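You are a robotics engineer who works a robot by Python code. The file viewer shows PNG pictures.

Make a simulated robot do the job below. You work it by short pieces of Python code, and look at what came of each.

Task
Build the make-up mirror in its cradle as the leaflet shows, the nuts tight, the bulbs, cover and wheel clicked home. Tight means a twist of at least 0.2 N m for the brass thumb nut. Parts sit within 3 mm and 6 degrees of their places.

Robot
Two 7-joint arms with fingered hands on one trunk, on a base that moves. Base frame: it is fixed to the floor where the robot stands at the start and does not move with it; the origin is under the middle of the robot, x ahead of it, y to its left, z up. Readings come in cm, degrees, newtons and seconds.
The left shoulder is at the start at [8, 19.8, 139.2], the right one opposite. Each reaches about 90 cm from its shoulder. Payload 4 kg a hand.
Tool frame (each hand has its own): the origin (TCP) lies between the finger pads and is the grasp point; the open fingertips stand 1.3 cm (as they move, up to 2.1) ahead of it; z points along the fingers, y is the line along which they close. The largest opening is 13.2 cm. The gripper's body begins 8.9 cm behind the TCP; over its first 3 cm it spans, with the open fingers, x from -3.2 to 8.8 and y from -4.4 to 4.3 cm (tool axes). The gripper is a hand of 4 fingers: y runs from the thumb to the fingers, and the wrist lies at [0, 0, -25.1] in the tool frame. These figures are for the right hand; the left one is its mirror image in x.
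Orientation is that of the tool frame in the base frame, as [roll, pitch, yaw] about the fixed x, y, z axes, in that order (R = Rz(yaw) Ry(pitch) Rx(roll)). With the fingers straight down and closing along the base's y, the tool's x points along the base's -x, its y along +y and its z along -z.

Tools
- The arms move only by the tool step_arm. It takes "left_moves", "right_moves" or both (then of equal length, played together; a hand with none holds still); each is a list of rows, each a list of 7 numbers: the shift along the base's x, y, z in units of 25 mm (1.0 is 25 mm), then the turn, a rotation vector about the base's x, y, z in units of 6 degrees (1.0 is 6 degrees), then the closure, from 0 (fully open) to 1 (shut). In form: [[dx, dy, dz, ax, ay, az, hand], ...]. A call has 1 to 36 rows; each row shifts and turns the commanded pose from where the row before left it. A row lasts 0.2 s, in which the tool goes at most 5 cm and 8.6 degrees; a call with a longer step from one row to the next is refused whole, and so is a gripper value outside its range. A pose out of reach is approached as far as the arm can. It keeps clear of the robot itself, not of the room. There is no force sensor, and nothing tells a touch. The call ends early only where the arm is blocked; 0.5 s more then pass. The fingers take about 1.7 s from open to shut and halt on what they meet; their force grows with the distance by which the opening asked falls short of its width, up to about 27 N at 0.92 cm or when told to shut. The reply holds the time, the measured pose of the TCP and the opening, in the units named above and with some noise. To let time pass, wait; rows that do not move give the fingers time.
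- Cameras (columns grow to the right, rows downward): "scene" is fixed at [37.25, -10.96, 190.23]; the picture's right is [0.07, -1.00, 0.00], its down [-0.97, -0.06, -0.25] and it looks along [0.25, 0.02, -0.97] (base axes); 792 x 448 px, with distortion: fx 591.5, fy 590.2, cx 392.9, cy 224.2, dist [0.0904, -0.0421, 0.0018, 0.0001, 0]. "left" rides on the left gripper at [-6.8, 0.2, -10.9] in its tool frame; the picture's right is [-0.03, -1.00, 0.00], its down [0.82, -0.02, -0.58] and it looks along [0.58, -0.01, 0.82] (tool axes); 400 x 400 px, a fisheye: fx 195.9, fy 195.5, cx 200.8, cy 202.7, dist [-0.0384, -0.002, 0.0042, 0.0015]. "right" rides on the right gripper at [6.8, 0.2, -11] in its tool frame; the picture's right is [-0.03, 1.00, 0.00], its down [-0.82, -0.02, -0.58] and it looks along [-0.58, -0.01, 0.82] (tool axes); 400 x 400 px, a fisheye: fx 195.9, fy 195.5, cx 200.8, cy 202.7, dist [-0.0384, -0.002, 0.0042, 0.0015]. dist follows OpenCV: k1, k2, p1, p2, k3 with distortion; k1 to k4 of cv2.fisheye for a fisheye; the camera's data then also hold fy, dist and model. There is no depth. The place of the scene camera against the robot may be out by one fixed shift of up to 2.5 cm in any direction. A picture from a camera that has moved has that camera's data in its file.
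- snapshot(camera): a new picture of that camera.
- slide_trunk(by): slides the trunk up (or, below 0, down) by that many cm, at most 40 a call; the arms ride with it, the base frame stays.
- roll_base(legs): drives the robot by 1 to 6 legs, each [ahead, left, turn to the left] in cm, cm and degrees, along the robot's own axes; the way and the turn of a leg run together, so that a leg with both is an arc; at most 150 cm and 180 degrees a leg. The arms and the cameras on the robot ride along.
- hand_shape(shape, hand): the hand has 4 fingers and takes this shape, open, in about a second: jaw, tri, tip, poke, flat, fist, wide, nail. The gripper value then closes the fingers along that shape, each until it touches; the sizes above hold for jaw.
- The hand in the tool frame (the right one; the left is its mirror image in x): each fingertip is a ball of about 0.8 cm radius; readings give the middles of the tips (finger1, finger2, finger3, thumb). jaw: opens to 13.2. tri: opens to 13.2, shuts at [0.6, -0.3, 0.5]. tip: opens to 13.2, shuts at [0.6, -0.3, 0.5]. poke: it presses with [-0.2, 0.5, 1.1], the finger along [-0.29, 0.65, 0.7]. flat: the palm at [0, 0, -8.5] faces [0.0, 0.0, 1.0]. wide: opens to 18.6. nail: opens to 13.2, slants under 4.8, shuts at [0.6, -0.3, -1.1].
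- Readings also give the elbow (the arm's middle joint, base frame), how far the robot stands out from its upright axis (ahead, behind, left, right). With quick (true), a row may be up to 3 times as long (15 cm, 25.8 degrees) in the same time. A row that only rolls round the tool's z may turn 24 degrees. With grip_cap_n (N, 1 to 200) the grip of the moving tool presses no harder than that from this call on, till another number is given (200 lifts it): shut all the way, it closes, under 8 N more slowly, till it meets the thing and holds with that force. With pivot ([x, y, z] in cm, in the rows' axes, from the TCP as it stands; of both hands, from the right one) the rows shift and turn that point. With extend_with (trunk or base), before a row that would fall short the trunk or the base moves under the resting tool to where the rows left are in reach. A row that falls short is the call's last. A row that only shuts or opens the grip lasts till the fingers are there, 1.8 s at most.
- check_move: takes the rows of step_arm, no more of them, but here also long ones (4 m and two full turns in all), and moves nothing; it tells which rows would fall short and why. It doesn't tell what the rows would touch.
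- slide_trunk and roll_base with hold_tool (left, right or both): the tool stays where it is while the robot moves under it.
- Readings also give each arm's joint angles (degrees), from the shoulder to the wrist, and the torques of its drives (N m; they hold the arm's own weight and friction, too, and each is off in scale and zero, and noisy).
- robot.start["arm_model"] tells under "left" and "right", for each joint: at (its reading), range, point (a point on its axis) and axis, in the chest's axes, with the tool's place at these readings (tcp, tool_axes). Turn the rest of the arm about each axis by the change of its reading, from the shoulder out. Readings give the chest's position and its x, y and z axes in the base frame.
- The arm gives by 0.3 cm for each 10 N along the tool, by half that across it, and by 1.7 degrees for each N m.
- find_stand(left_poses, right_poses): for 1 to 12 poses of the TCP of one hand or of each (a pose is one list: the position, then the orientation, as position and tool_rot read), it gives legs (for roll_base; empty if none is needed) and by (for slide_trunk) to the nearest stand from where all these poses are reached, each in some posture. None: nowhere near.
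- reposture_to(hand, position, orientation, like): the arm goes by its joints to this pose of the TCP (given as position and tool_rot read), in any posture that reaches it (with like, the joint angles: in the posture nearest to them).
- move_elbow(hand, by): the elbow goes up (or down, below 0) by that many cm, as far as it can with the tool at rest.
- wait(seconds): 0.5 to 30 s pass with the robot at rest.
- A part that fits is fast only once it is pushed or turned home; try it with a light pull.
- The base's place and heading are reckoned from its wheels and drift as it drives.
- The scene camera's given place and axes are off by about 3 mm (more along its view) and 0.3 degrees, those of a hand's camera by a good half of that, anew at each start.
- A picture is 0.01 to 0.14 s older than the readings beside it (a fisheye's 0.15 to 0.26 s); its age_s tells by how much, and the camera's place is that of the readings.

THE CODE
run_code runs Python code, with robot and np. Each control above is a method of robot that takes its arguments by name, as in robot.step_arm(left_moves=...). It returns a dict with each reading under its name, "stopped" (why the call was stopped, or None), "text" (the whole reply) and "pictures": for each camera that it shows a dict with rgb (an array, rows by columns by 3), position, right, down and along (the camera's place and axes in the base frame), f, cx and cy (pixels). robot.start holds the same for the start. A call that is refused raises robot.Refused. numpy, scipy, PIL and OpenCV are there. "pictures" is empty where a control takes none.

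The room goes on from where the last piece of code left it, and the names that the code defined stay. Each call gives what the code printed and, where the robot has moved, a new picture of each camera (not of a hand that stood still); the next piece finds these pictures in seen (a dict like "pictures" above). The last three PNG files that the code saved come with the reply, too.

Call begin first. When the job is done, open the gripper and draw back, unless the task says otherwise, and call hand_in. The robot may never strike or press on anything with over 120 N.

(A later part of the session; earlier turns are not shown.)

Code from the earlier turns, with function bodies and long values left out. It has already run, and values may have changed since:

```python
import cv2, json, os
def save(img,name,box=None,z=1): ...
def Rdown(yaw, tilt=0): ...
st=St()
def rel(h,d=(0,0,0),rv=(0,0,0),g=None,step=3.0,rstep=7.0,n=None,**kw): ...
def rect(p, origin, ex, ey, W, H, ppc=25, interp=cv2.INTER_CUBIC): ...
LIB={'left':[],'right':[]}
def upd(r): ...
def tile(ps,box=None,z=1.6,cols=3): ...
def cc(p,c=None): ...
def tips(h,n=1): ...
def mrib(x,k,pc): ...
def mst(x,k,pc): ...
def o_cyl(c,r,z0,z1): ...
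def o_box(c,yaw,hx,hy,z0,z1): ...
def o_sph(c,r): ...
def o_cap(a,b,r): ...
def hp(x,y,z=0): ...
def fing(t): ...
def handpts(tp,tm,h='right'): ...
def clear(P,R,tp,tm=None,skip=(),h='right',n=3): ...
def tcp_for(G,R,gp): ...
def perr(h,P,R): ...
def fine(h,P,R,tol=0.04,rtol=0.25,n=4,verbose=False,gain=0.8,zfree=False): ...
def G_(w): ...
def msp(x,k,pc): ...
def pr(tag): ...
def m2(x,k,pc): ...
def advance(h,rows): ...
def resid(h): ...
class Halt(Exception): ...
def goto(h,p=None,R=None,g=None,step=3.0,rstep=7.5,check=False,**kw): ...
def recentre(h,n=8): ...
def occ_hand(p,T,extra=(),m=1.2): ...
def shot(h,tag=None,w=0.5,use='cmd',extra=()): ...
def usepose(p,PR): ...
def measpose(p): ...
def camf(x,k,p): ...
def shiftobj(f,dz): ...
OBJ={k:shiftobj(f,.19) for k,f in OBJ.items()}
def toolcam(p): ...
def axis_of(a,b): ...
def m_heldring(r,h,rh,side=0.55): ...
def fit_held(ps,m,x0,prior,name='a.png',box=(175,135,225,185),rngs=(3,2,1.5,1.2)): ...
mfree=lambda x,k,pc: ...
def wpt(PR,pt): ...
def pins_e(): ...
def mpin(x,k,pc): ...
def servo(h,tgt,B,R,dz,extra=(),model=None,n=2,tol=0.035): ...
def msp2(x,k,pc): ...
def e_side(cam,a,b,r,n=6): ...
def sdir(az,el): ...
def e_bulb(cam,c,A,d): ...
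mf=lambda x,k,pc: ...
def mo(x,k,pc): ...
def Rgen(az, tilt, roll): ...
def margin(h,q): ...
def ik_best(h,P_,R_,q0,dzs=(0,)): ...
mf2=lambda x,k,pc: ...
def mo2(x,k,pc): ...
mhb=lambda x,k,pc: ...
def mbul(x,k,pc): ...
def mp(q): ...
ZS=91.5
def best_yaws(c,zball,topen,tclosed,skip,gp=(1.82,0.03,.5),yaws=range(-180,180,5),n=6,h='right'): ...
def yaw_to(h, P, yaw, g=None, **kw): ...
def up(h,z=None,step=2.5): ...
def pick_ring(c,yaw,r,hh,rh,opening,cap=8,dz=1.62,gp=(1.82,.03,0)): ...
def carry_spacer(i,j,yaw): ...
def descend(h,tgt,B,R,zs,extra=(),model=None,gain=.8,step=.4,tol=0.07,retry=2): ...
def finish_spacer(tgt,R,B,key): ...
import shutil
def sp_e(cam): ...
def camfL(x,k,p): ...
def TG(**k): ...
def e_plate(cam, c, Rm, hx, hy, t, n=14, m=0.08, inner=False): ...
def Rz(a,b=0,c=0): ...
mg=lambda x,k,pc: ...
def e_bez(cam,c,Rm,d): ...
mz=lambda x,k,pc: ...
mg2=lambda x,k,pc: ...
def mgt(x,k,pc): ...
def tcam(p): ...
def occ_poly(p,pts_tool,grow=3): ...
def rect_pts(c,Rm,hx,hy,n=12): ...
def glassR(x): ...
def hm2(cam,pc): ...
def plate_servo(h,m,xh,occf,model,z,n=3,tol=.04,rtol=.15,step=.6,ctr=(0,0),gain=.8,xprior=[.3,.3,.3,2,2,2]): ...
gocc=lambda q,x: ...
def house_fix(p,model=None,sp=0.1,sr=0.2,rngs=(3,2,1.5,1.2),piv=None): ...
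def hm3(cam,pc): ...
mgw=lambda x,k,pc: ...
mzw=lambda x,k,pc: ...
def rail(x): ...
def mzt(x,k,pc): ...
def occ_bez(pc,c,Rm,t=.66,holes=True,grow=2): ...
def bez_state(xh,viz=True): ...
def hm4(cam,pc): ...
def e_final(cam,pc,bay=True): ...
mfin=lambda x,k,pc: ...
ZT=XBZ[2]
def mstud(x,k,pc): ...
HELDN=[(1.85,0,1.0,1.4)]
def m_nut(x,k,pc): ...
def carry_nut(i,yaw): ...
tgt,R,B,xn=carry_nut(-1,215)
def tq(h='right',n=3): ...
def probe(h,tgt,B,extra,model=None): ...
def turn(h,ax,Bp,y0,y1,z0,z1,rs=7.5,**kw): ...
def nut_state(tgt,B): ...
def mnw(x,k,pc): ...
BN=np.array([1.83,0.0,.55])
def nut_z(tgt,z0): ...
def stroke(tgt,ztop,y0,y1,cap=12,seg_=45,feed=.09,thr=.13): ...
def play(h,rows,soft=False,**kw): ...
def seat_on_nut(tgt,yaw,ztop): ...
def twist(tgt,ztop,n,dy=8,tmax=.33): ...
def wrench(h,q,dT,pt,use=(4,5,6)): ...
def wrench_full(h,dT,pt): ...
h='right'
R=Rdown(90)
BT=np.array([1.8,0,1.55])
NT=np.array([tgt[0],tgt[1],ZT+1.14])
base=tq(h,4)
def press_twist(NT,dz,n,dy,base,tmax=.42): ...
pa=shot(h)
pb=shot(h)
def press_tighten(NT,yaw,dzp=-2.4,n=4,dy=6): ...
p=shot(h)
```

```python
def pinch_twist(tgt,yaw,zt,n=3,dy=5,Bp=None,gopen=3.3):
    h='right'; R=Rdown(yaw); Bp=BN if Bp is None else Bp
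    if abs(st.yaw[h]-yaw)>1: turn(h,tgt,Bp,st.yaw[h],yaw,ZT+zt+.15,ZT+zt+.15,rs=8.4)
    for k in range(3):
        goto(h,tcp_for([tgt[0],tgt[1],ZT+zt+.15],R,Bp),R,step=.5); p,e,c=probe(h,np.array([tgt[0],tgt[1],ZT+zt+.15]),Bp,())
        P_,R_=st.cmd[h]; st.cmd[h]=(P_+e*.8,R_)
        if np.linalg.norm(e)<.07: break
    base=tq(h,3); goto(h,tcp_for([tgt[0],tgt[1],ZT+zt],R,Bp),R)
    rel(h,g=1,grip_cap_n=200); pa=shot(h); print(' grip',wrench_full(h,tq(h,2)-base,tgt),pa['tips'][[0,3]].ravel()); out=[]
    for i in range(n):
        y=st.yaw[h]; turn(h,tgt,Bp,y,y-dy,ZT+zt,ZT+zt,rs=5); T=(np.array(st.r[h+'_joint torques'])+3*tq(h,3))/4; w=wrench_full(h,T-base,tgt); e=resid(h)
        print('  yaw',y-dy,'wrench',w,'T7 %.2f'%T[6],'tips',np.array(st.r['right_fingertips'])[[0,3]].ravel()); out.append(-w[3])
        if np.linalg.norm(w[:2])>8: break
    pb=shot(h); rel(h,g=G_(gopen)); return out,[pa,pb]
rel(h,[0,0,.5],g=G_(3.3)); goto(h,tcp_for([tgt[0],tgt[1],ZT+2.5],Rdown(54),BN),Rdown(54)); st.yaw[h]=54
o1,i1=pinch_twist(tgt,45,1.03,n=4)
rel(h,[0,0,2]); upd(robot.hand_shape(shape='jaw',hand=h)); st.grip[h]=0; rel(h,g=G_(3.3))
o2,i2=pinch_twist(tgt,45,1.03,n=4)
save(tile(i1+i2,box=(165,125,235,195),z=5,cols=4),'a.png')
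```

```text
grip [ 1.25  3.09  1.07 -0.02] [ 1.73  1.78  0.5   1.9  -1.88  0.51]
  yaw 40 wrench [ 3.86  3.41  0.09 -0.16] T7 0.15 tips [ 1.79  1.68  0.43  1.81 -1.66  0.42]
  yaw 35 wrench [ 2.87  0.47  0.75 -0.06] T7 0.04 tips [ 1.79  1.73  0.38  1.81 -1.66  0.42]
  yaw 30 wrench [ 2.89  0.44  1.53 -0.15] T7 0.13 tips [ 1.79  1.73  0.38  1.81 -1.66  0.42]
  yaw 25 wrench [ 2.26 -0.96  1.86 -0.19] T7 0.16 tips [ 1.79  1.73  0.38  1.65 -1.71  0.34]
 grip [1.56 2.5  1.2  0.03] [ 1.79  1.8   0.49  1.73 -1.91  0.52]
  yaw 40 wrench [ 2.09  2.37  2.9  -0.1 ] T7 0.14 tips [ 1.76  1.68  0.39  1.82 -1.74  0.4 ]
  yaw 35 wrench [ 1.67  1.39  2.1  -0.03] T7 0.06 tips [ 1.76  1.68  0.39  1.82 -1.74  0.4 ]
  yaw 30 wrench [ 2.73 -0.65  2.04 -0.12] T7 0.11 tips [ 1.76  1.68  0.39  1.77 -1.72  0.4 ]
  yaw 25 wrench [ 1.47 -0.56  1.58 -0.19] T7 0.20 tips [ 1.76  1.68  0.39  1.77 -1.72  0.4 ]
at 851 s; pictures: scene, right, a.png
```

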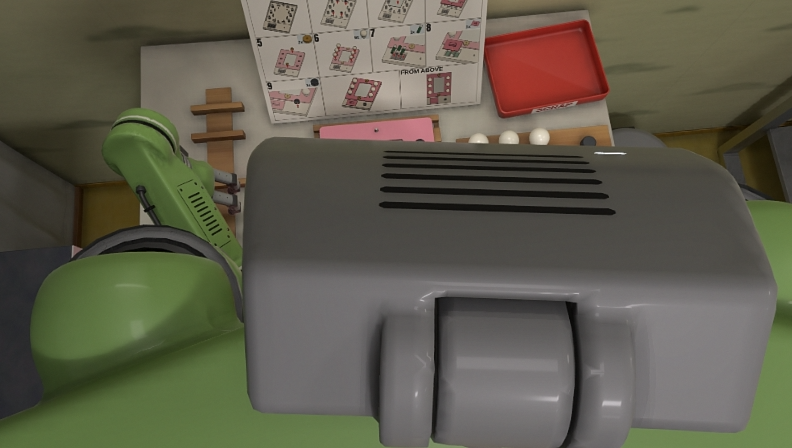

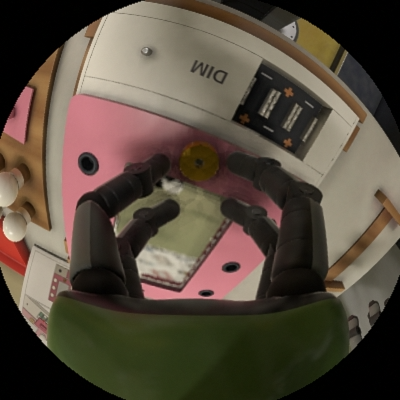

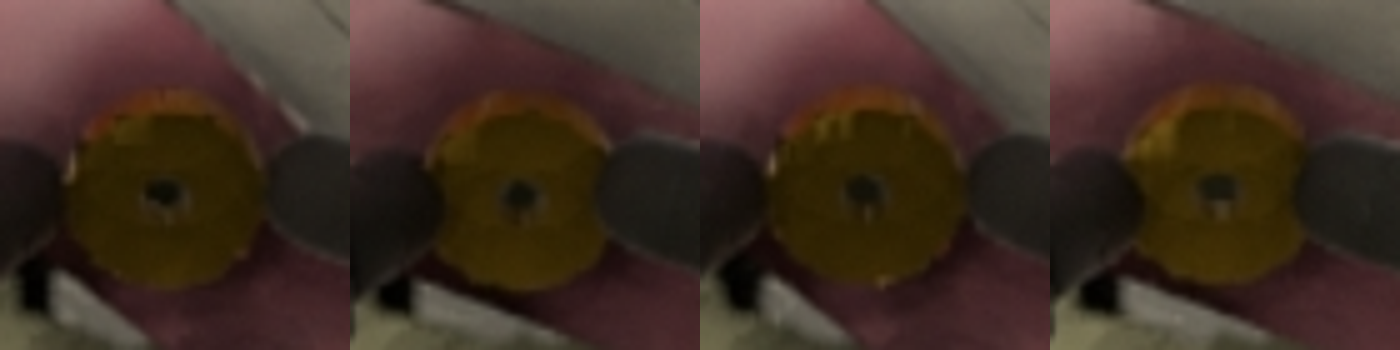

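```python
A=[q for q in LIB['left'] if 'read' not in q]; ims=[]
for q,t,z in((A[3],1.74,.5),(A[4],3.44,.5),(A[6],1.7,-1.08)):
    c=cc(mp(q)); Rr=Rdown(90); Pr=np.array([67.98,-19.84,90.13]); o=Pr+Rr.apply([-1.8,0,0])
    im=rect(c,o+[-6.5,0,3.5],[1,0,0],[0,0,-1],13,6.5,70).astype(float); im=np.clip(255*(im/255)**.55,0,255).astype(np.uint8).copy()
    for sg in(-1,1): cv2.circle(im,(int((6.5+sg*t)*70),int((3.5+z)*70)),56,(255,0,0),1)
    for zz in range(-3,3): cv2.line(im,(0,int((3.5+zz)*70)),(25,int((3.5+zz)*70)),(255,255,0),1)
    ims.append(im)
save(np.vstack(ims),'a.png')
```

```text
at 851 s; pictures: a.png
```

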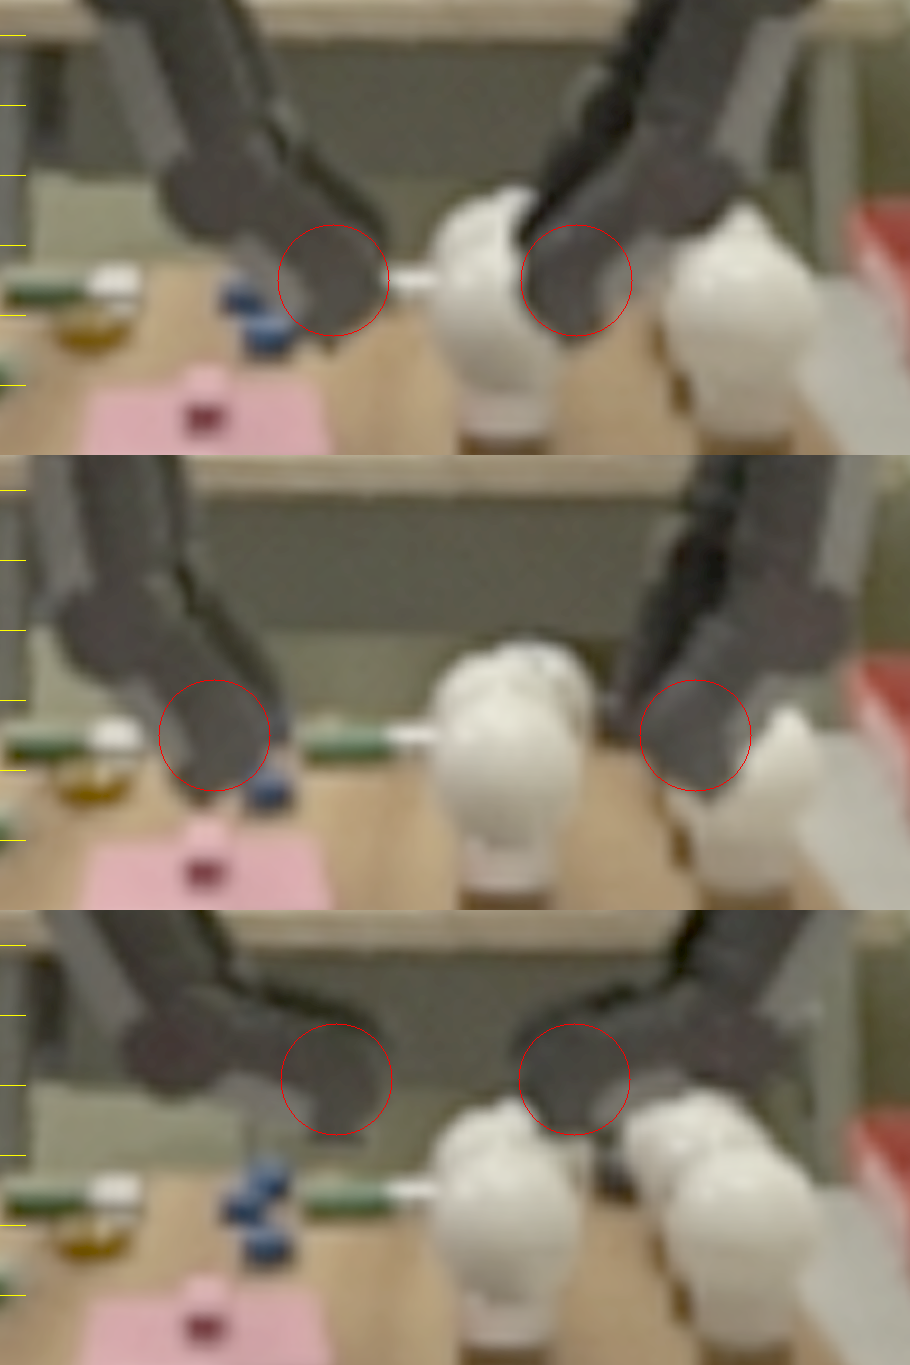

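```python
def pinch_test(tgt,yaw,zt,Bp,dys,gopen=3.3,sink=.1):
    h='right'; R=Rdown(yaw)
    if abs(st.yaw[h]-yaw)>1: turn(h,tgt,Bp,st.yaw[h],yaw,ZT+zt+.2,ZT+zt+.2,rs=8.4)
    for k in range(3):
        goto(h,tcp_for([tgt[0],tgt[1],ZT+zt+.2],R,Bp),R,step=.5); p,e,c=probe(h,np.array([tgt[0],tgt[1],ZT+zt+.2]),Bp,())
        P_,R_=st.cmd[h]; st.cmd[h]=(P_+e*.8,R_)
        if np.linalg.norm(e)<.07: break
    base=tq(h,3); goto(h,tcp_for([tgt[0],tgt[1],ZT+zt],R,Bp),R); print(' down',wrench_full(h,tq(h,1)-base,tgt))
    rel(h,g=1,grip_cap_n=200); rel(h,[0,0,-sink]); pa=shot(h); print(' grip',wrench_full(h,tq(h,2)-base,tgt),pa['tips'][[0,3]].ravel()); out=[]
    for dy in dys:
        y=st.yaw[h]; turn(h,tgt,Bp,y,y-dy,ZT+zt-sink,ZT+zt-sink,rs=8.4); Ts=[np.array(st.r[h+'_joint torques'])]+[tq(h,1) for _ in range(4)]
        W=np.array([wrench_full(h,T-base,tgt) for T in Ts]); print('  yaw',y-dy,'Mz',-W[:,3],'F',W[:,:3].mean(0),'tips',np.array(st.r['right_fingertips'])[[0,3]].ravel()); out.append(-W[:,3].mean())
        if np.linalg.norm(W[:,:2].mean(0))>8: break
    pb=shot(h); rel(h,[0,0,sink],g=G_(gopen)); return out,[pa,pb]
rel(h,[0,0,3]); upd(robot.hand_shape(shape='nail',hand=h)); st.grip[h]=0; rel(h,g=G_(3.3)); print(st.r['right_fingertips'])
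BNL=np.array([1.83,0,-1.05])
goto(h,tcp_for([tgt[0],tgt[1],ZT+2.4],st.cmd[h][1],BNL),step=1); turn(h,tgt,BNL,st.yaw[h],100,ZT+2.4,ZT+2.4,rs=8.4)
o3,i3=pinch_test(tgt,100,.92,BNL,[8,8,8,8],sink=0.05)
save(tile(i3,box=(150,125,250,205),z=5,cols=2),'a.png')
```

```text
[[1.82, 2.21, -1.2], [-1.86, 2.18, -1.17], [-1.84, -2.17, -1.22], [1.79, -2.38, -1.07]]
 down [-0.01  0.27 -0.53  0.01]
 grip [-2.48  4.06  0.64 -0.02] [ 1.78  1.77 -1.18  1.77 -1.54 -1.1 ]
  yaw 92 Mz [0.06 0.01 0.08 0.09 0.04] F [-1.64 -0.18  0.71] tips [ 1.78  1.77 -1.18  1.77 -1.54 -1.1 ]
  yaw 84 Mz [0.15 0.17 0.22 0.21 0.16] F [-0.89  1.17  1.3 ] tips [ 1.78  1.77 -1.18  1.77 -1.54 -1.1 ]
  yaw 76 Mz [0.25 0.22 0.28 0.27 0.27] F [-0.45 -0.55  2.12] tips [ 1.78  1.77 -1.18  1.77 -1.54 -1.1 ]
  yaw 68 Mz [0.26 0.26 0.26 0.27 0.28] F [-0.26  0.13  1.63] tips [ 1.8   1.95 -1.1   1.77 -1.54 -1.1 ]
at 880 s; pictures: scene, right, a.png
```

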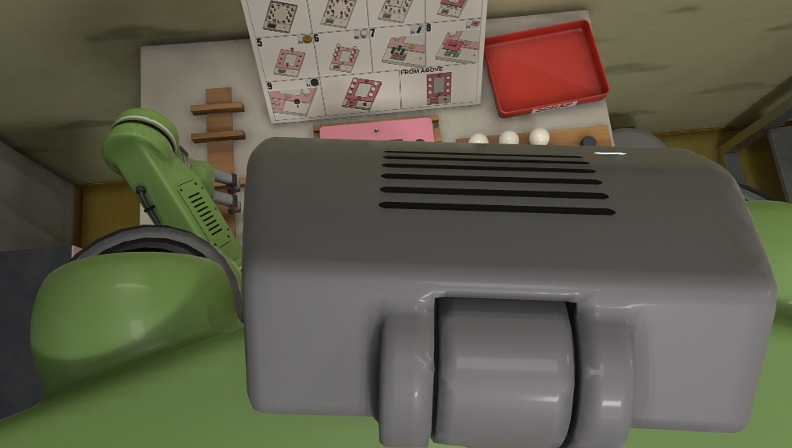

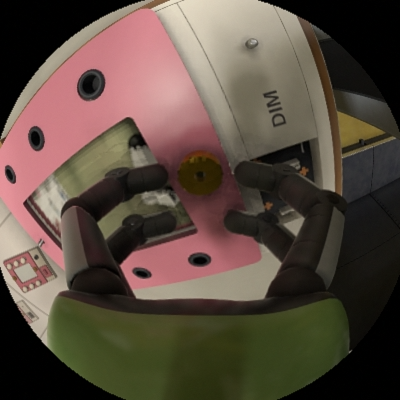

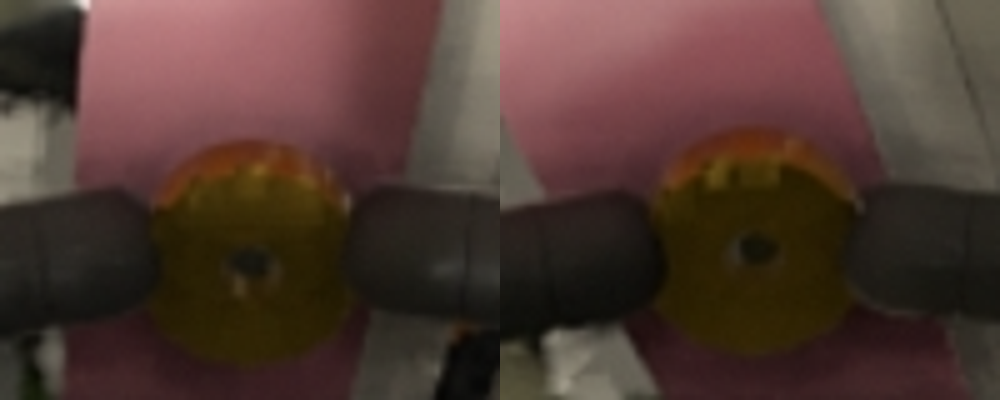

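```python
o3,i3=pinch_test(tgt,110,.88,BNL,[16,8,8,8,8,8],sink=0.05)
save(tile(i3,box=(150,125,250,205),z=5,cols=2),'a.png')
```

```text
down [-0.42 -0.44  1.19  0.05]
 grip [-0.57 -2.71 -0.1   0.02] [ 1.81  1.7  -1.18  1.88 -1.68 -1.07]
  yaw 94 Mz [ 0.07  0.1   0.05 -0.03 -0.06] F [-0.58  3.85 -3.36] tips [ 1.76  1.44 -1.25  1.69 -1.41 -1.17]
  yaw 86 Mz [0.09 0.17 0.16 0.15 0.05] F [-0.69  5.99 -2.49] tips [ 1.76  1.44 -1.25  1.72 -1.44 -1.15]
  yaw 78 Mz [ 0.03 -0.05 -0.09 -0.09 -0.08] F [ 2.14 14.25 -4.05] tips [ 1.79  1.32 -1.3   1.7  -1.27 -1.33]
at 901 s; pictures: scene, right, a.png
```

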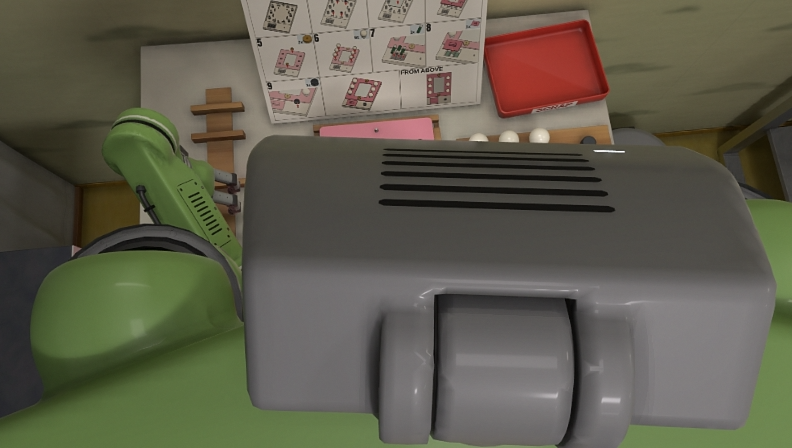

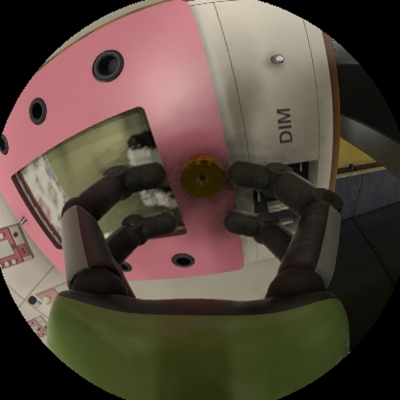

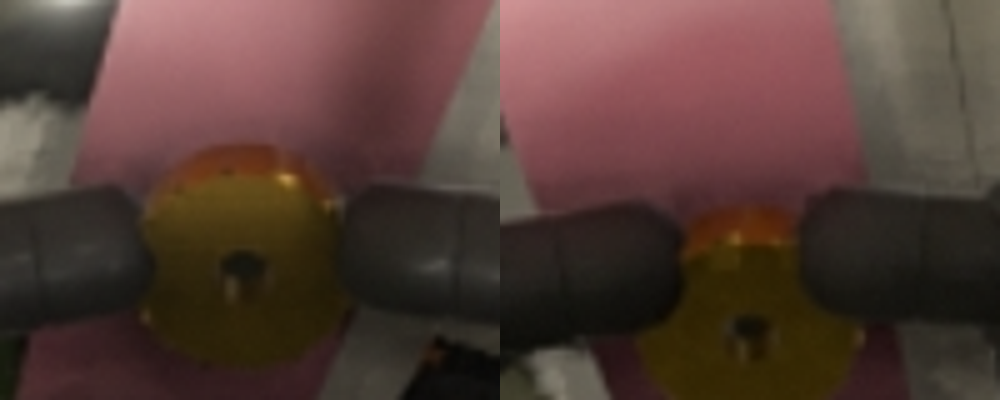

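```python
def tighten(tgt,yaw,Bp,zt=.92,n=8,dy=6,goal=.28,gopen=3.3):
    h='right'; R=Rdown(yaw)
    if abs(st.yaw[h]-yaw)>1: turn(h,tgt,Bp,st.yaw[h],yaw,ZT+zt+.2,ZT+zt+.2,rs=8.4)
    for k in range(4):
        goto(h,tcp_for([tgt[0],tgt[1],ZT+zt+.1],R,Bp),R,step=.5); p,e,c=probe(h,np.array([tgt[0],tgt[1],ZT+zt+.1]),Bp,())
        if np.linalg.norm(e)<.06: break
        P_,R_=st.cmd[h]; st.cmd[h]=(P_+e*.8,R_)
    print(' centred',e); base=tq(h,5); goto(h,tcp_for([tgt[0],tgt[1],ZT+zt],R,Bp),R)
    rel(h,g=1,grip_cap_n=200); pa=shot(h); w=wrench_full(h,tq(h,2)-base,tgt); print(' grip',w); out=[]
    for i in range(n):
        P_,R_=st.cmd[h]; xw=R_.apply([1,0,0]); st.cmd[h]=(P_+xw*(w[:3]@xw)/40,R_)
        y=st.yaw[h]; turn(h,tgt,Bp,y,y-dy,ZT+zt,ZT+zt,rs=8.4); Ts=[np.array(st.r[h+'_joint torques'])]+[tq(h,1) for _ in range(4)]
        W=np.array([wrench_full(h,T-base,tgt) for T in Ts]); w=W.mean(0); print('  yaw',y-dy,'Mz %.2f'%-w[3],'F',w[:3],'Fx %.1f'%(w[:3]@xw),'tips',np.array(st.r['right_fingertips'])[[0,3],1]); out.append(-w[3])
        if np.linalg.norm(w[:2])>7 or -w[3]>goal: break
    pb=shot(h); rel(h,g=G_(gopen)); save(tile([pa,pb],box=(150,125,250,215),z=5,cols=2),'a.png'); return out
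BNL=np.array([1.9,0,-1.05]); p=shot(h); house_fix(p); st.cmd[h]=p['true']
o=tighten(tgt,100,BNL)
```

```text
fix [ 0.32 -0.17 -0.01 -0.19 -0.09  0.24] vs meas [ 0.12 -0.01 -0.05 -0.03 -0.09  0.02] med 0.17 n 193
 centred [-0.01 -0.02  0.  ]
 grip [-3.08  0.49  0.82 -0.02]
  yaw 94 Mz 0.09 F [-2.25 -4.27  3.65] Fx 3.8 tips [ 1.81 -1.61]
  yaw 88 Mz 0.06 F [-1.94 -4.15  4.64] Fx 4.0 tips [ 1.81 -1.61]
  yaw 82 Mz 0.17 F [-2.04 -3.59  4.64] Fx 3.7 tips [ 1.75 -1.55]
  yaw 76 Mz 0.03 F [ -5.93 -11.42   7.39] Fx 12.1 tips [ 1.44 -1.41]
at 925 s; pictures: scene, right, a.png
```

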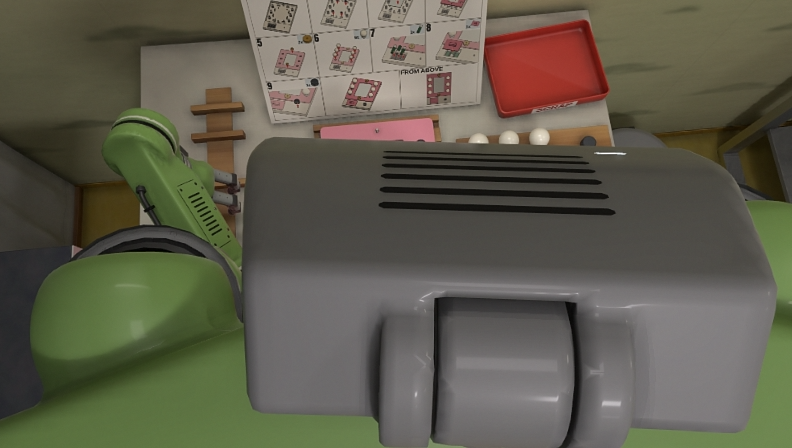

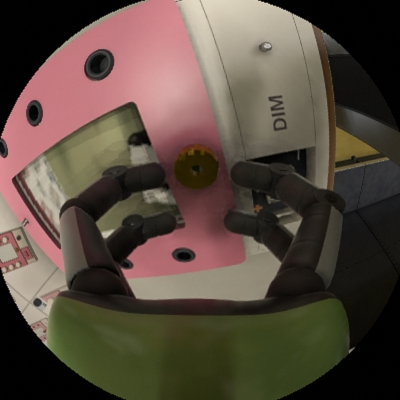

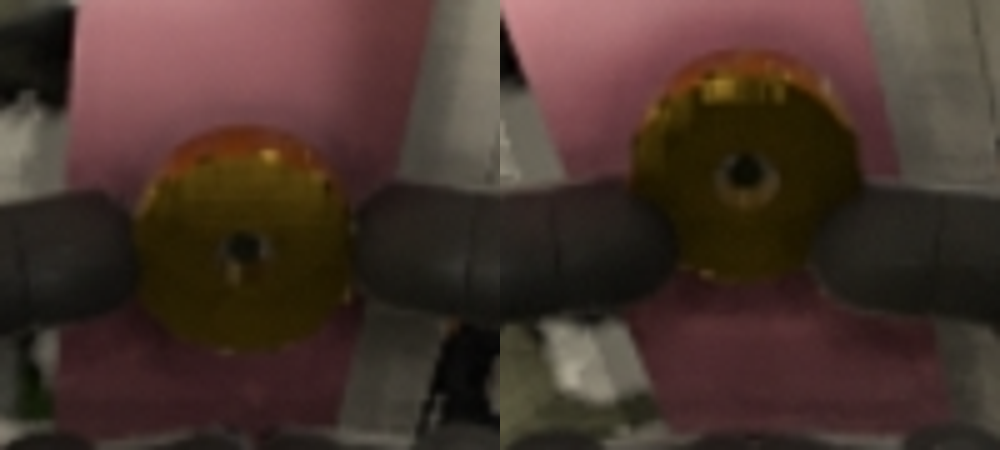

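```python
rel(h,[0,0,3],step=1); p=shot(h); house_fix(p); st.cmd[h]=p['true']; upd(robot.hand_shape(shape='tip',hand=h)); st.grip[h]=0
OBJ['nutA']=o_cyl(tgt,1.28,82,ZT+1.15); OBJ.pop('stud-1'); TG1=tgt.copy()
t2=hp(10.2,0,0)
for t_,tm_,dz in((1.75,.6,1.1),(2.45,2.45,1.1),(2.45,2.45,2.6)):
    print(min(clear(tcp_for([t2[0],t2[1],ZT+dz],Rdown(y),BN),Rdown(y),t_,tm_,skip=['stud1','bezel'])[0]+(y,) for y in range(-90,240,10)))
up(h); yaw_to(h,[68,-40,ZS],0)
pb=pick_ring(np.array([65.24,-56.95]),-96,1.25,1.13,.3,3.3,cap=12,dz=1.68); shutil.copy('a.png','b.png')
OBJ.pop('n2'); up(h); yaw_to(h,[70,-40,ZS],-20)
tgt,R,B,xn=carry_nut(1,215)
```

```text
fix [ 0.    0.46  0.01  0.3   0.05 -0.48] vs meas [ 0.11  0.22 -0.02 -0.04  0.05  0.01] med 0.16 n 229
(1.52, 'leaflet', -40)
(0.55, 'leaflet', -50)
(1.3, 'leaflet', -50)
fit n 47 med|r| 0.27
seen [ 65.19 -56.7 ] dev [ 0.07 -0.28  0.1   0.02  0.26  0.24] [35.2, -7.7, 11.5, 100.3, 132.0, 131.4, 102.1]
[-0.1  -0.3  -0.02 -0.11  0.12  0.12]
[[ 1.9   1.83  0.37]
 [-1.83  0.57  0.47]
 [-1.74 -0.61  0.53]
 [ 1.83 -1.87  0.48]]
fix [-0.15 -0.47  0.11  0.43 -0.2  -0.09] vs meas [ 0.04 -0.06 -0.02  0.19 -0.02 -0.04] med 0.16 n 148
[-26.9, -1.4, 46.4, 51.3, 140.3, 118.3, -138.6]
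fit n 123 med|r| 0.16
held [ 1.75  0.    0.54 -0.05 -2.12  1.27  1.15  0.33] sd [0.03 0.01 0.06 0.68 0.67 0.01 0.04 0.  ]
B [1.76 0.05 1.7 ]
at 955 s; pictures: scene, right, b.png, a.png
```

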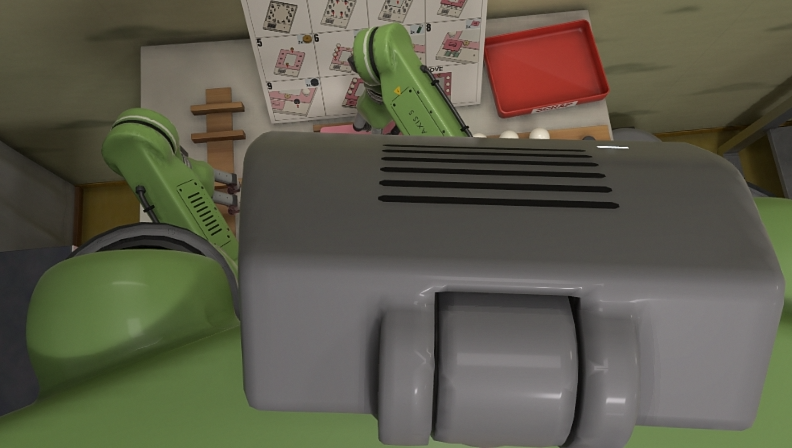

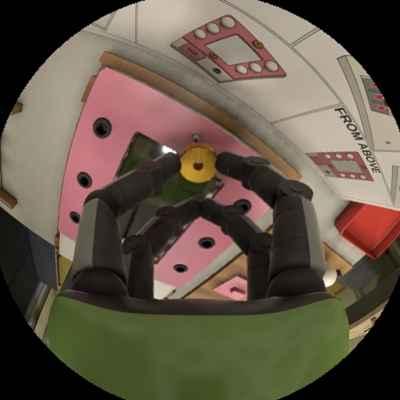

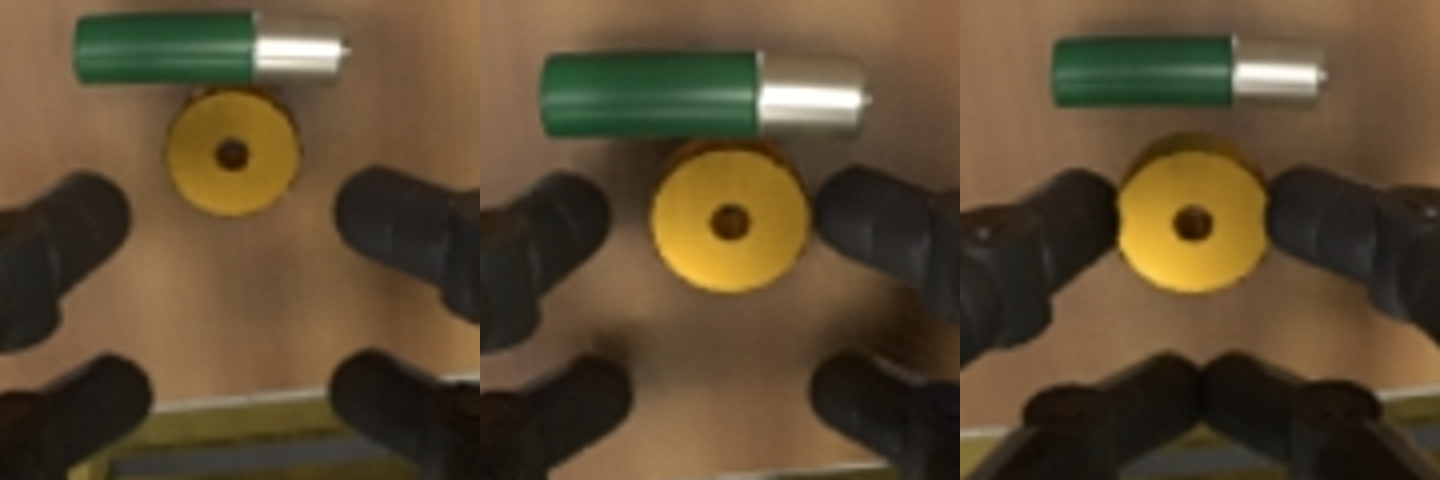

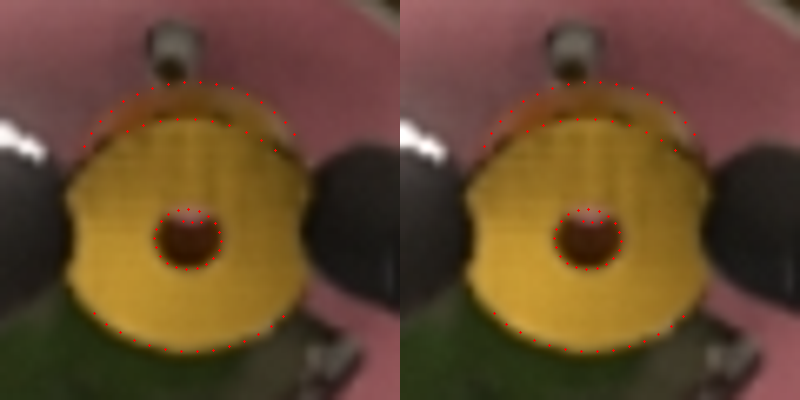

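```python
B=np.array([1.76,.02,1.69])
ims,e=descend('right',tgt,B,R,[1.0,.3,.05],HELDN,step=.4,tol=.06,retry=1)
for i in range(4):
    rel('right',[0,0,-.14]); p,e,c=probe('right',tgt,B,HELDN); print(c,e,p['d']); ims.append(p)
    if e[2]-c[2]>.17: break
assert e[2]<-.15
zc=wpt(st.cmd['right'],B)[2]; st.nx=np.array([1.76,0,.45]); y=215
while y>-85:
    turn('right',tgt,B,y,y-50,zc,zc-.015); zc-=.015; y-=50; p,e,c=probe('right',tgt,B,HELDN); print(y,c,e,st.r['right_joint torques'][4:],st.r['right_joint angles'][6])
    P_,R_=st.cmd['right']; st.cmd['right']=(P_+(e-c)*[.5,.5,0],R_)
    assert abs(st.r['right_joint torques'][6])<.2
ims.append(p); rel('right',[0,0,.1]); rel('right',g=G_(3.3)); z,e,p=nut_z(tgt,ZT+1.5); print(z-ZT); ims.append(p)
save(tile(ims,box=(165,125,235,195),z=4,cols=5),'a.png')
```

```text
dz 1.0 err [0.14 0.14 0.02] med 0.15
 dz 1.0 err [ 0.08 -0.08  0.01] med 0.18
 dz 0.3 err [ 0.01 -0.03 -0.02] med 0.18
 dz 0.05 err [-0.05  0.06 -0.09] med 0.12
 dz 0.05 err [-0.06 -0.08 -0.05] med 0.14
[-0.05 -0.06 -0.1 ] [-0.07  0.01 -0.1 ] [ 0.02  0.12  0.02  0.06 -0.08  0.07]
[-0.05 -0.06 -0.25] [-0.08 -0.03 -0.31] [ 0.09  0.08 -0.02  0.03 -0.09  0.06]
[-0.05 -0.06 -0.4 ] [-0.08 -0.07 -0.42] [ 0.05 -0.02 -0.07  0.14 -0.08  0.  ]
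[-0.05 -0.06 -0.55] [-0.05 -0.03 -0.51] [-0.02  0.02  0.06  0.17 -0.12  0.  ]
165 [ 0.    0.   -0.57] [-0.09  0.07 -0.57] [0.32, -0.19, -0.01] -83.2
115 [-0.01  0.01 -0.57] [ 0.    0.06 -0.59] [-0.14, -0.62, -0.01] -32.3
65 [-0.  -0.  -0.6] [ 0.05 -0.   -0.62] [-0.2, -0.11, -0.04] 16.9
15 [ 0.01  0.01 -0.6 ] [ 0.   -0.02 -0.65] [-0.07, 0.09, 0.04] 64.9
-35 [ 0.    0.01 -0.62] [ 0.02 -0.05 -0.69] [0.16, 0.09, -0.04] 112.5
-85 [ 0.01  0.   -0.65] [-0.02  0.   -0.69] [0.88, 0.39, 0.02] 161.1
1.4856410490268814
at 984 s; pictures: scene, right, a.png
```

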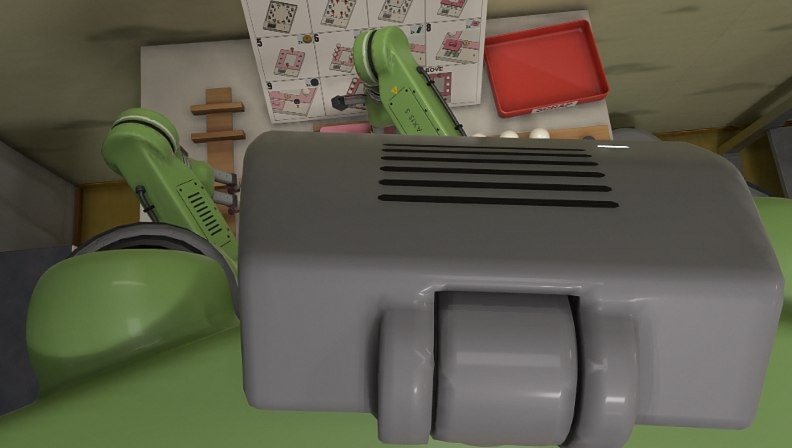

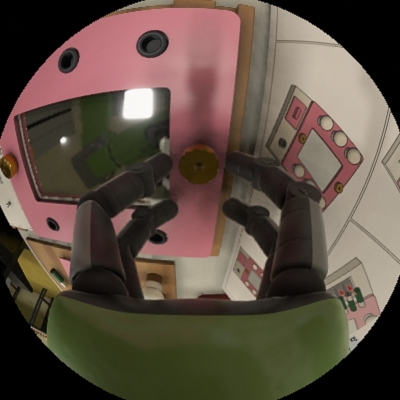

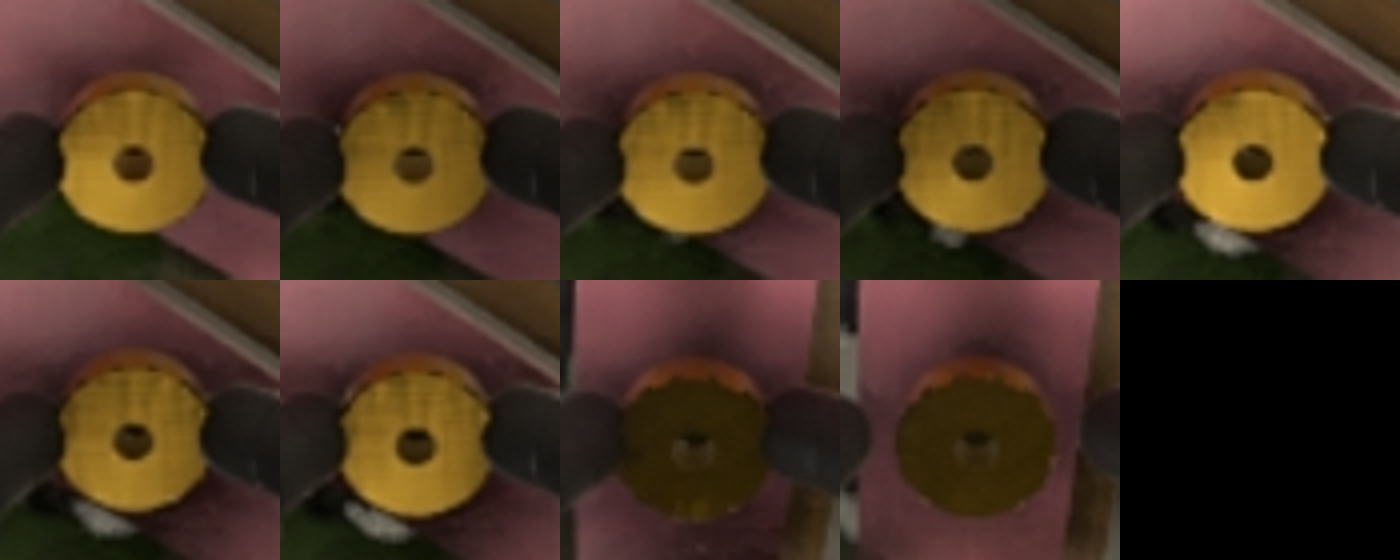

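```python
def stroke(tgt,ztop,y0,y1,cap=12,seg_=45,feed=.1,thr=.1):
    h='right'; log=[]
    rel(h,[0,0,1.2]); turn(h,tgt,BN,st.yaw[h],y0,ztop+1.2,ztop+1.2,rs=8.4); R=Rdown(y0)
    for k in range(2):
        goto(h,tcp_for([tgt[0],tgt[1],ztop+(.15 if k==0 else 0)],R,BN),R,step=.6); z,e,p=nut_z(tgt,ztop); P_,R_=st.cmd[h]; st.cmd[h]=(P_+e*(.8 if k==0 else .5),R_)
    print('nut top above frame %.2f'%(z-ZT),'e',e)
    ztop=max(z-.08,ZT+1.06); goto(h,tcp_for([tgt[0],tgt[1],ztop],R,BN),R); base=tq(h,2)
    rel(h,g=1,grip_cap_n=cap); y=y0; tight=False; cnt=0
    while y>y1+1:
        yn=max(y1,y-seg_); zn=max(ztop-feed*(y-yn)/360,ZT+1.06); turn(h,tgt,BN,y,yn,ztop,zn); y=yn; ztop=zn
        w=wrench_full(h,np.array(st.r['right_joint torques'])-base,tgt); T=np.array(st.r['right_fingertips']); gap=T[0,1]-T[3,1]
        log.append((round(-w[3],2),round(np.linalg.norm(w[:2]),1),round(gap,2)))
        cnt=cnt+1 if -w[3]>thr else 0
        if cnt>=2 or gap<3.25 or np.linalg.norm(w[:2])>8: tight=True; break
    print('Mz,F,gap',[tuple(map(float,l)) for l in log],'yaw',y)
    rel(h,g=G_(3.3)); return ztop,tight,p
ztop=ZT+1.45; ims=[]
for k in range(4):
    ztop,tight,p=stroke(tgt,ztop,220,-85,seg_=45 if k<2 else 25); ims.append(p)
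    if tight: break
z,e,p=nut_z(tgt,ZT+1.2); print(tight,z-ZT); ims.append(p)
save(tile(ims,box=(165,125,235,195),z=4,cols=5),'a.png')
```

```text
nut top above frame 1.51 e [ 0.01  0.07 -0.02]
Mz,F,gap [(0.02, 0.7, 3.57), (-0.01, 1.2, 3.57), (0.01, 2.8, 3.46), (0.04, 2.2, 3.64), (0.07, 3.0, 3.64), (0.01, 2.1, 3.64), (-0.07, 1.0, 3.64)] yaw -85
nut top above frame 1.41 e [-0.01 -0.08  0.03]
Mz,F,gap [(0.0, 0.8, 3.62), (0.04, 2.5, 3.55), (-0.05, 1.8, 3.63), (-0.01, 2.9, 3.53), (0.05, 1.9, 3.53), (0.02, 3.2, 3.53), (-0.01, 2.6, 3.45)] yaw -85
nut top above frame 1.35 e [ 0.06  0.06 -0.02]
Mz,F,gap [(-0.13, 2.0, 3.61), (-0.01, 3.0, 3.61), (-0.07, 2.0, 3.61), (-0.03, 3.3, 3.61), (-0.04, 3.4, 3.52), (-0.04, 3.4, 3.61), (-0.06, 3.2, 3.63), (-0.02, 5.2, 3.63), (-0.0, 2.9, 3.56), (-0.04, 2.2, 3.59), (-0.06, 2.2, 3.59), (-0.01, 1.9, 3.62), (0.0, 3.4, 3.62)] yaw -85
nut top above frame 1.27 e [-0.    0.03  0.07]
Mz,F,gap [(0.08, 1.9, 3.6), (0.01, 1.7, 3.6), (0.1, 3.7, 3.47), (0.07, 3.3, 3.47), (0.1, 2.8, 3.47), (0.0, 2.2, 3.59), (-0.02, 2.5, 3.59), (0.07, 4.2, 3.59), (0.05, 4.1, 3.59), (0.12, 3.0, 3.44), (0.05, 1.8, 3.5), (0.07, 2.1, 3.5), (0.09, 3.4, 3.5)] yaw -85
False 1.2024543667633196
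at 1100 s; pictures: scene, a.png
```

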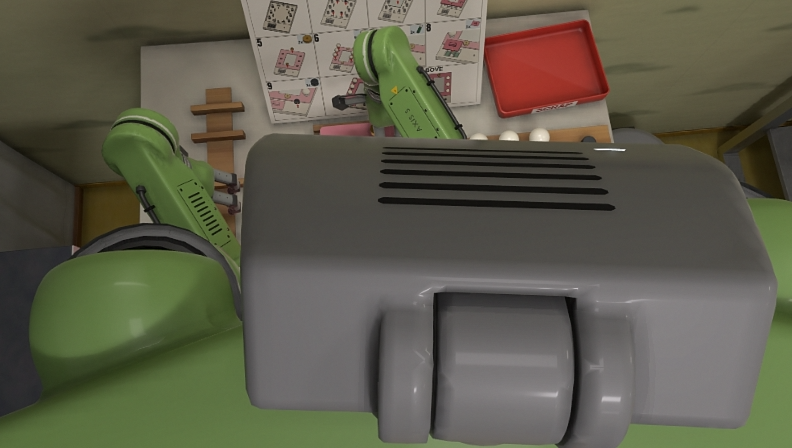

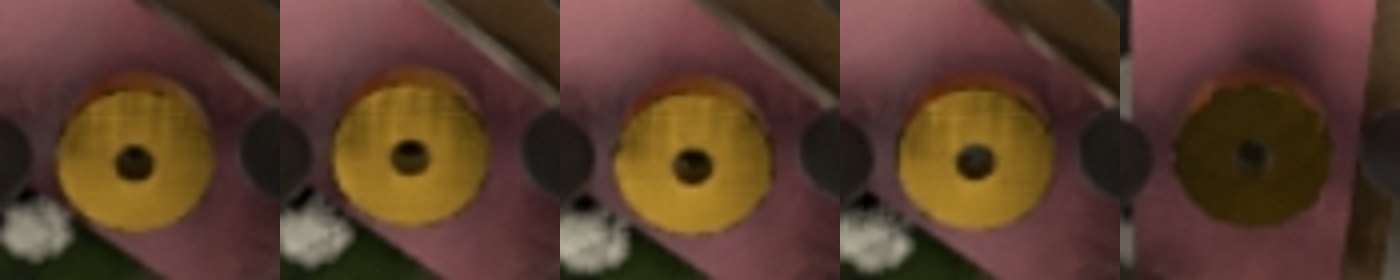

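```python
import inspect
ztop,tight,p=stroke(tgt,ztop,220,-85,seg_=25)
print(ztop-ZT,tight,st.yaw)
```

```text
nut top above frame 1.19 e [ 0.04  0.01 -0.05]
Mz,F,gap [(0.12, 2.6, 3.41), (0.07, 5.1, 3.41), (0.12, 2.2, 3.41), (0.17, 7.2, 3.31)] yaw 120
1.0864030234942845 True {'right': 120, 'left': 180}
at 1120 s; pictures: scene, right
```

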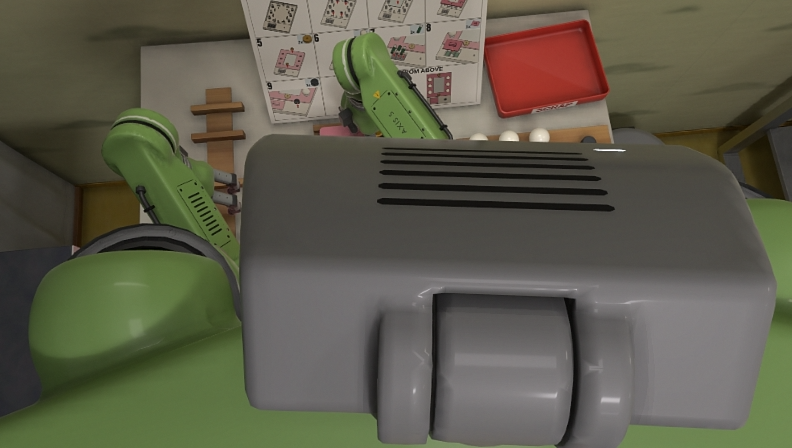

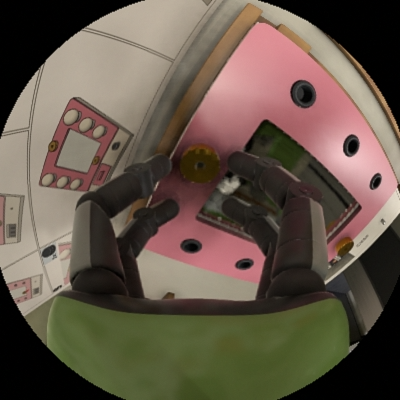

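```python
z,e,p=nut_z(tgt,ZT+1.14); print('nut top',z-ZT,e)
rel(h,[0,0,1.5]); turn(h,tgt,BN,st.yaw[h],190,ZT+2.7,ZT+4.5,rs=8.4)
upd(robot.hand_shape(shape='nail',hand='right')); st.grip[h]=0
rel(h,g=G_(3.3))
print(st.r['right_fingertips'],st.cmd[h][0])
```

```text
nut top 1.2246155769550455 [ 0.13  0.01 -0.08]
[[1.77, 1.95, -1.31], [-1.8, 1.92, -1.31], [-1.75, -1.98, -1.34], [1.87, -2.22, -1.23]] [ 78.67 -18.45  87.77]
at 1126 s; pictures: scene, right
```

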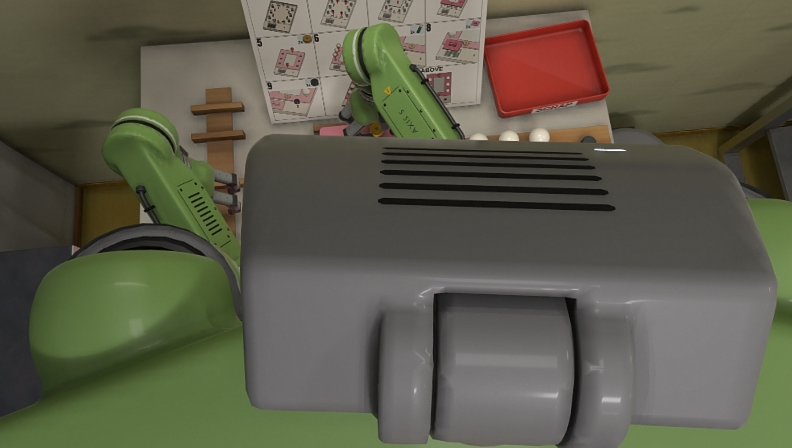

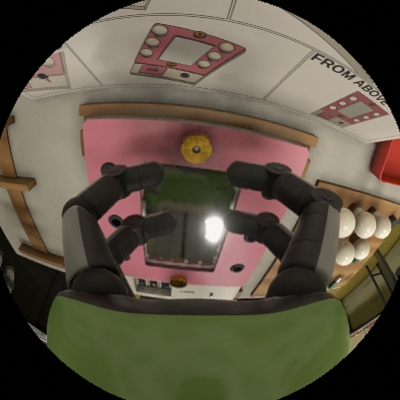

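```python
BNL=np.array([1.84,0,-1.05])
turn(h,tgt,BNL,190,205,ZT+2.9,ZT+2.0,rs=8.4)
out,ps=pinch_test(tgt,205,.95,BNL,[8,8,8,8],sink=.05)
print(out)
def sidebyside(ps,name='a.png',box=(120,90,280,250),s=4):
    from PIL import Image
    ims=[Image.fromarray(p['rgb']).crop(box).resize(((box[2]-box[0])*s,(box[3]-box[1])*s),Image.LANCZOS) for p in ps]
    W=Image.new('RGB',(sum(i.width for i in ims),ims[0].height)); x=0
    for i in ims: W.paste(i,(x,0)); x+=i.width
    W.save(name)
sidebyside(ps)
```

```text
down [-0.02 -0.15  0.77 -0.02]
 grip [ 2.08 -0.88  1.85 -0.1 ] [ 1.77  1.82 -1.28  1.97 -1.6  -1.25]
  yaw 197 Mz [ 0.25  0.2  -0.07  0.1   0.09] F [0.11 0.48 1.13] tips [ 1.78  1.8  -1.14  1.84 -1.61 -1.09]
  yaw 189 Mz [ 0.27  0.11  0.01 -0.06 -0.06] F [-2.25  0.35  1.89] tips [ 1.78  1.8  -1.14  1.87 -1.54 -1.  ]
  yaw 181 Mz [ 0.06  0.07  0.04  0.02 -0.01] F [-4.81  2.17  0.49] tips [ 1.78  1.8  -1.14  1.84 -1.43 -1.13]
  yaw 173 Mz [0.19 0.24 0.21 0.2  0.18] F [-7.76  2.94  1.59] tips [ 1.78  1.8  -1.14  1.84 -1.43 -1.13]
[np.float64(0.11298768401039619), np.float64(0.05616175424502449), np.float64(0.03679249837708608), np.float64(0.2054082504144504)]
at 1149 s; pictures: scene, right, a.png
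```

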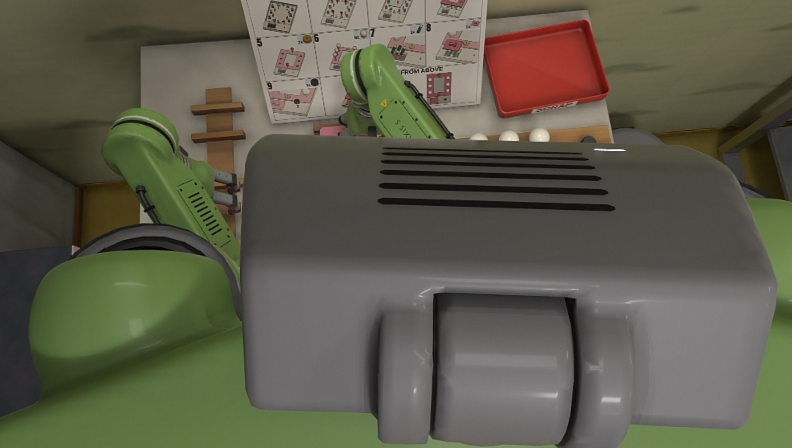

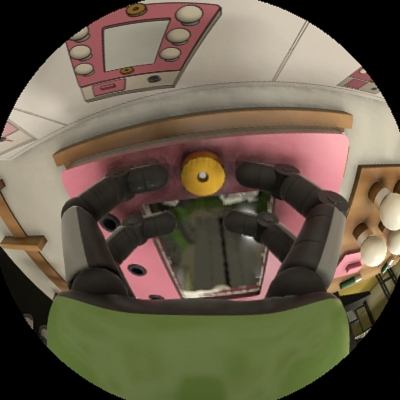

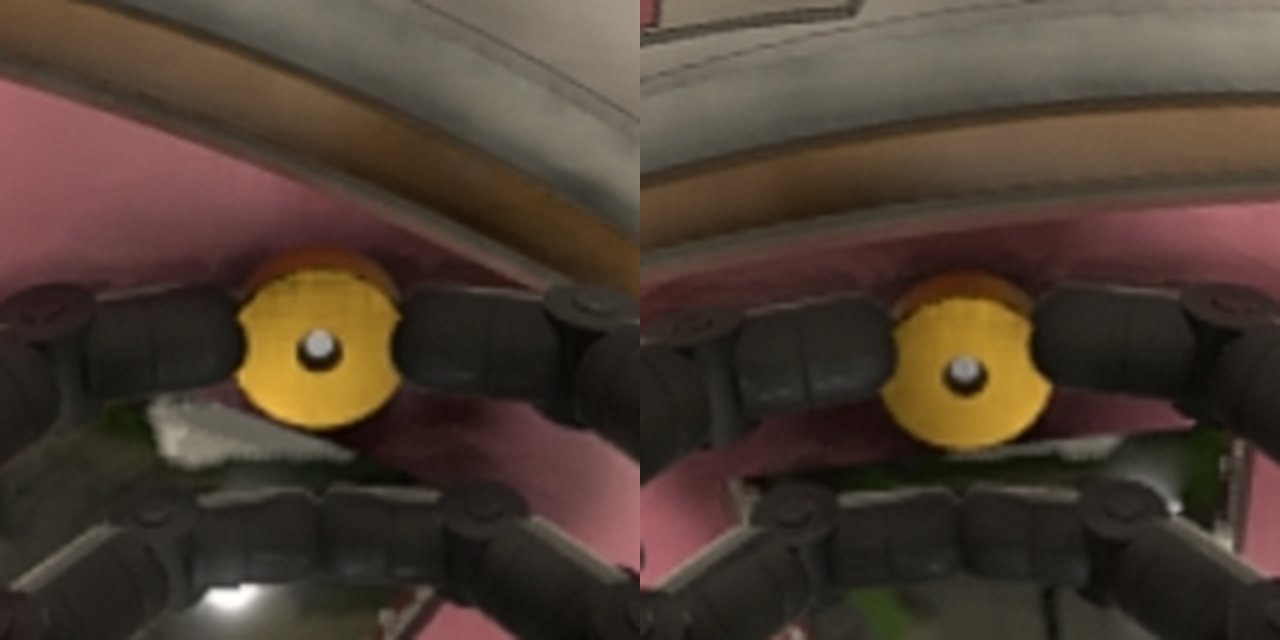

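```python
BNL=np.array([1.88,0,-1.05])
out,ps=pinch_test(tgt,200,.92,BNL,[8,8,8,8],sink=.05)
print(out); sidebyside(ps)
```

```text
down [-0.15  0.   -0.1   0.05]
 grip [ 1.21 -1.03  0.19  0.02] [ 1.76  1.81 -1.22  1.95 -1.62 -1.13]
  yaw 192 Mz [0.13 0.13 0.14 0.1  0.12] F [-0.63 -0.52 -1.81] tips [ 1.76  1.81 -1.22  1.71 -1.59 -1.08]
  yaw 184 Mz [0.17 0.18 0.22 0.18 0.19] F [-1.4   0.53 -0.33] tips [ 1.76  1.81 -1.22  1.71 -1.59 -1.08]
  yaw 176 Mz [0.27 0.23 0.23 0.26 0.26] F [-0.21  1.1  -1.52] tips [ 1.85  1.79 -1.12  1.85 -1.59 -1.13]
  yaw 168 Mz [0.25 0.25 0.25 0.34 0.29] F [-1.57  0.59 -1.47] tips [ 1.79  1.79 -1.09  1.85 -1.59 -1.13]
[np.float64(0.12450422144953607), np.float64(0.1877986229113116), np.float64(0.24878585239537193), np.float64(0.276520976080303)]
at 1170 s; pictures: scene, right, a.png
```

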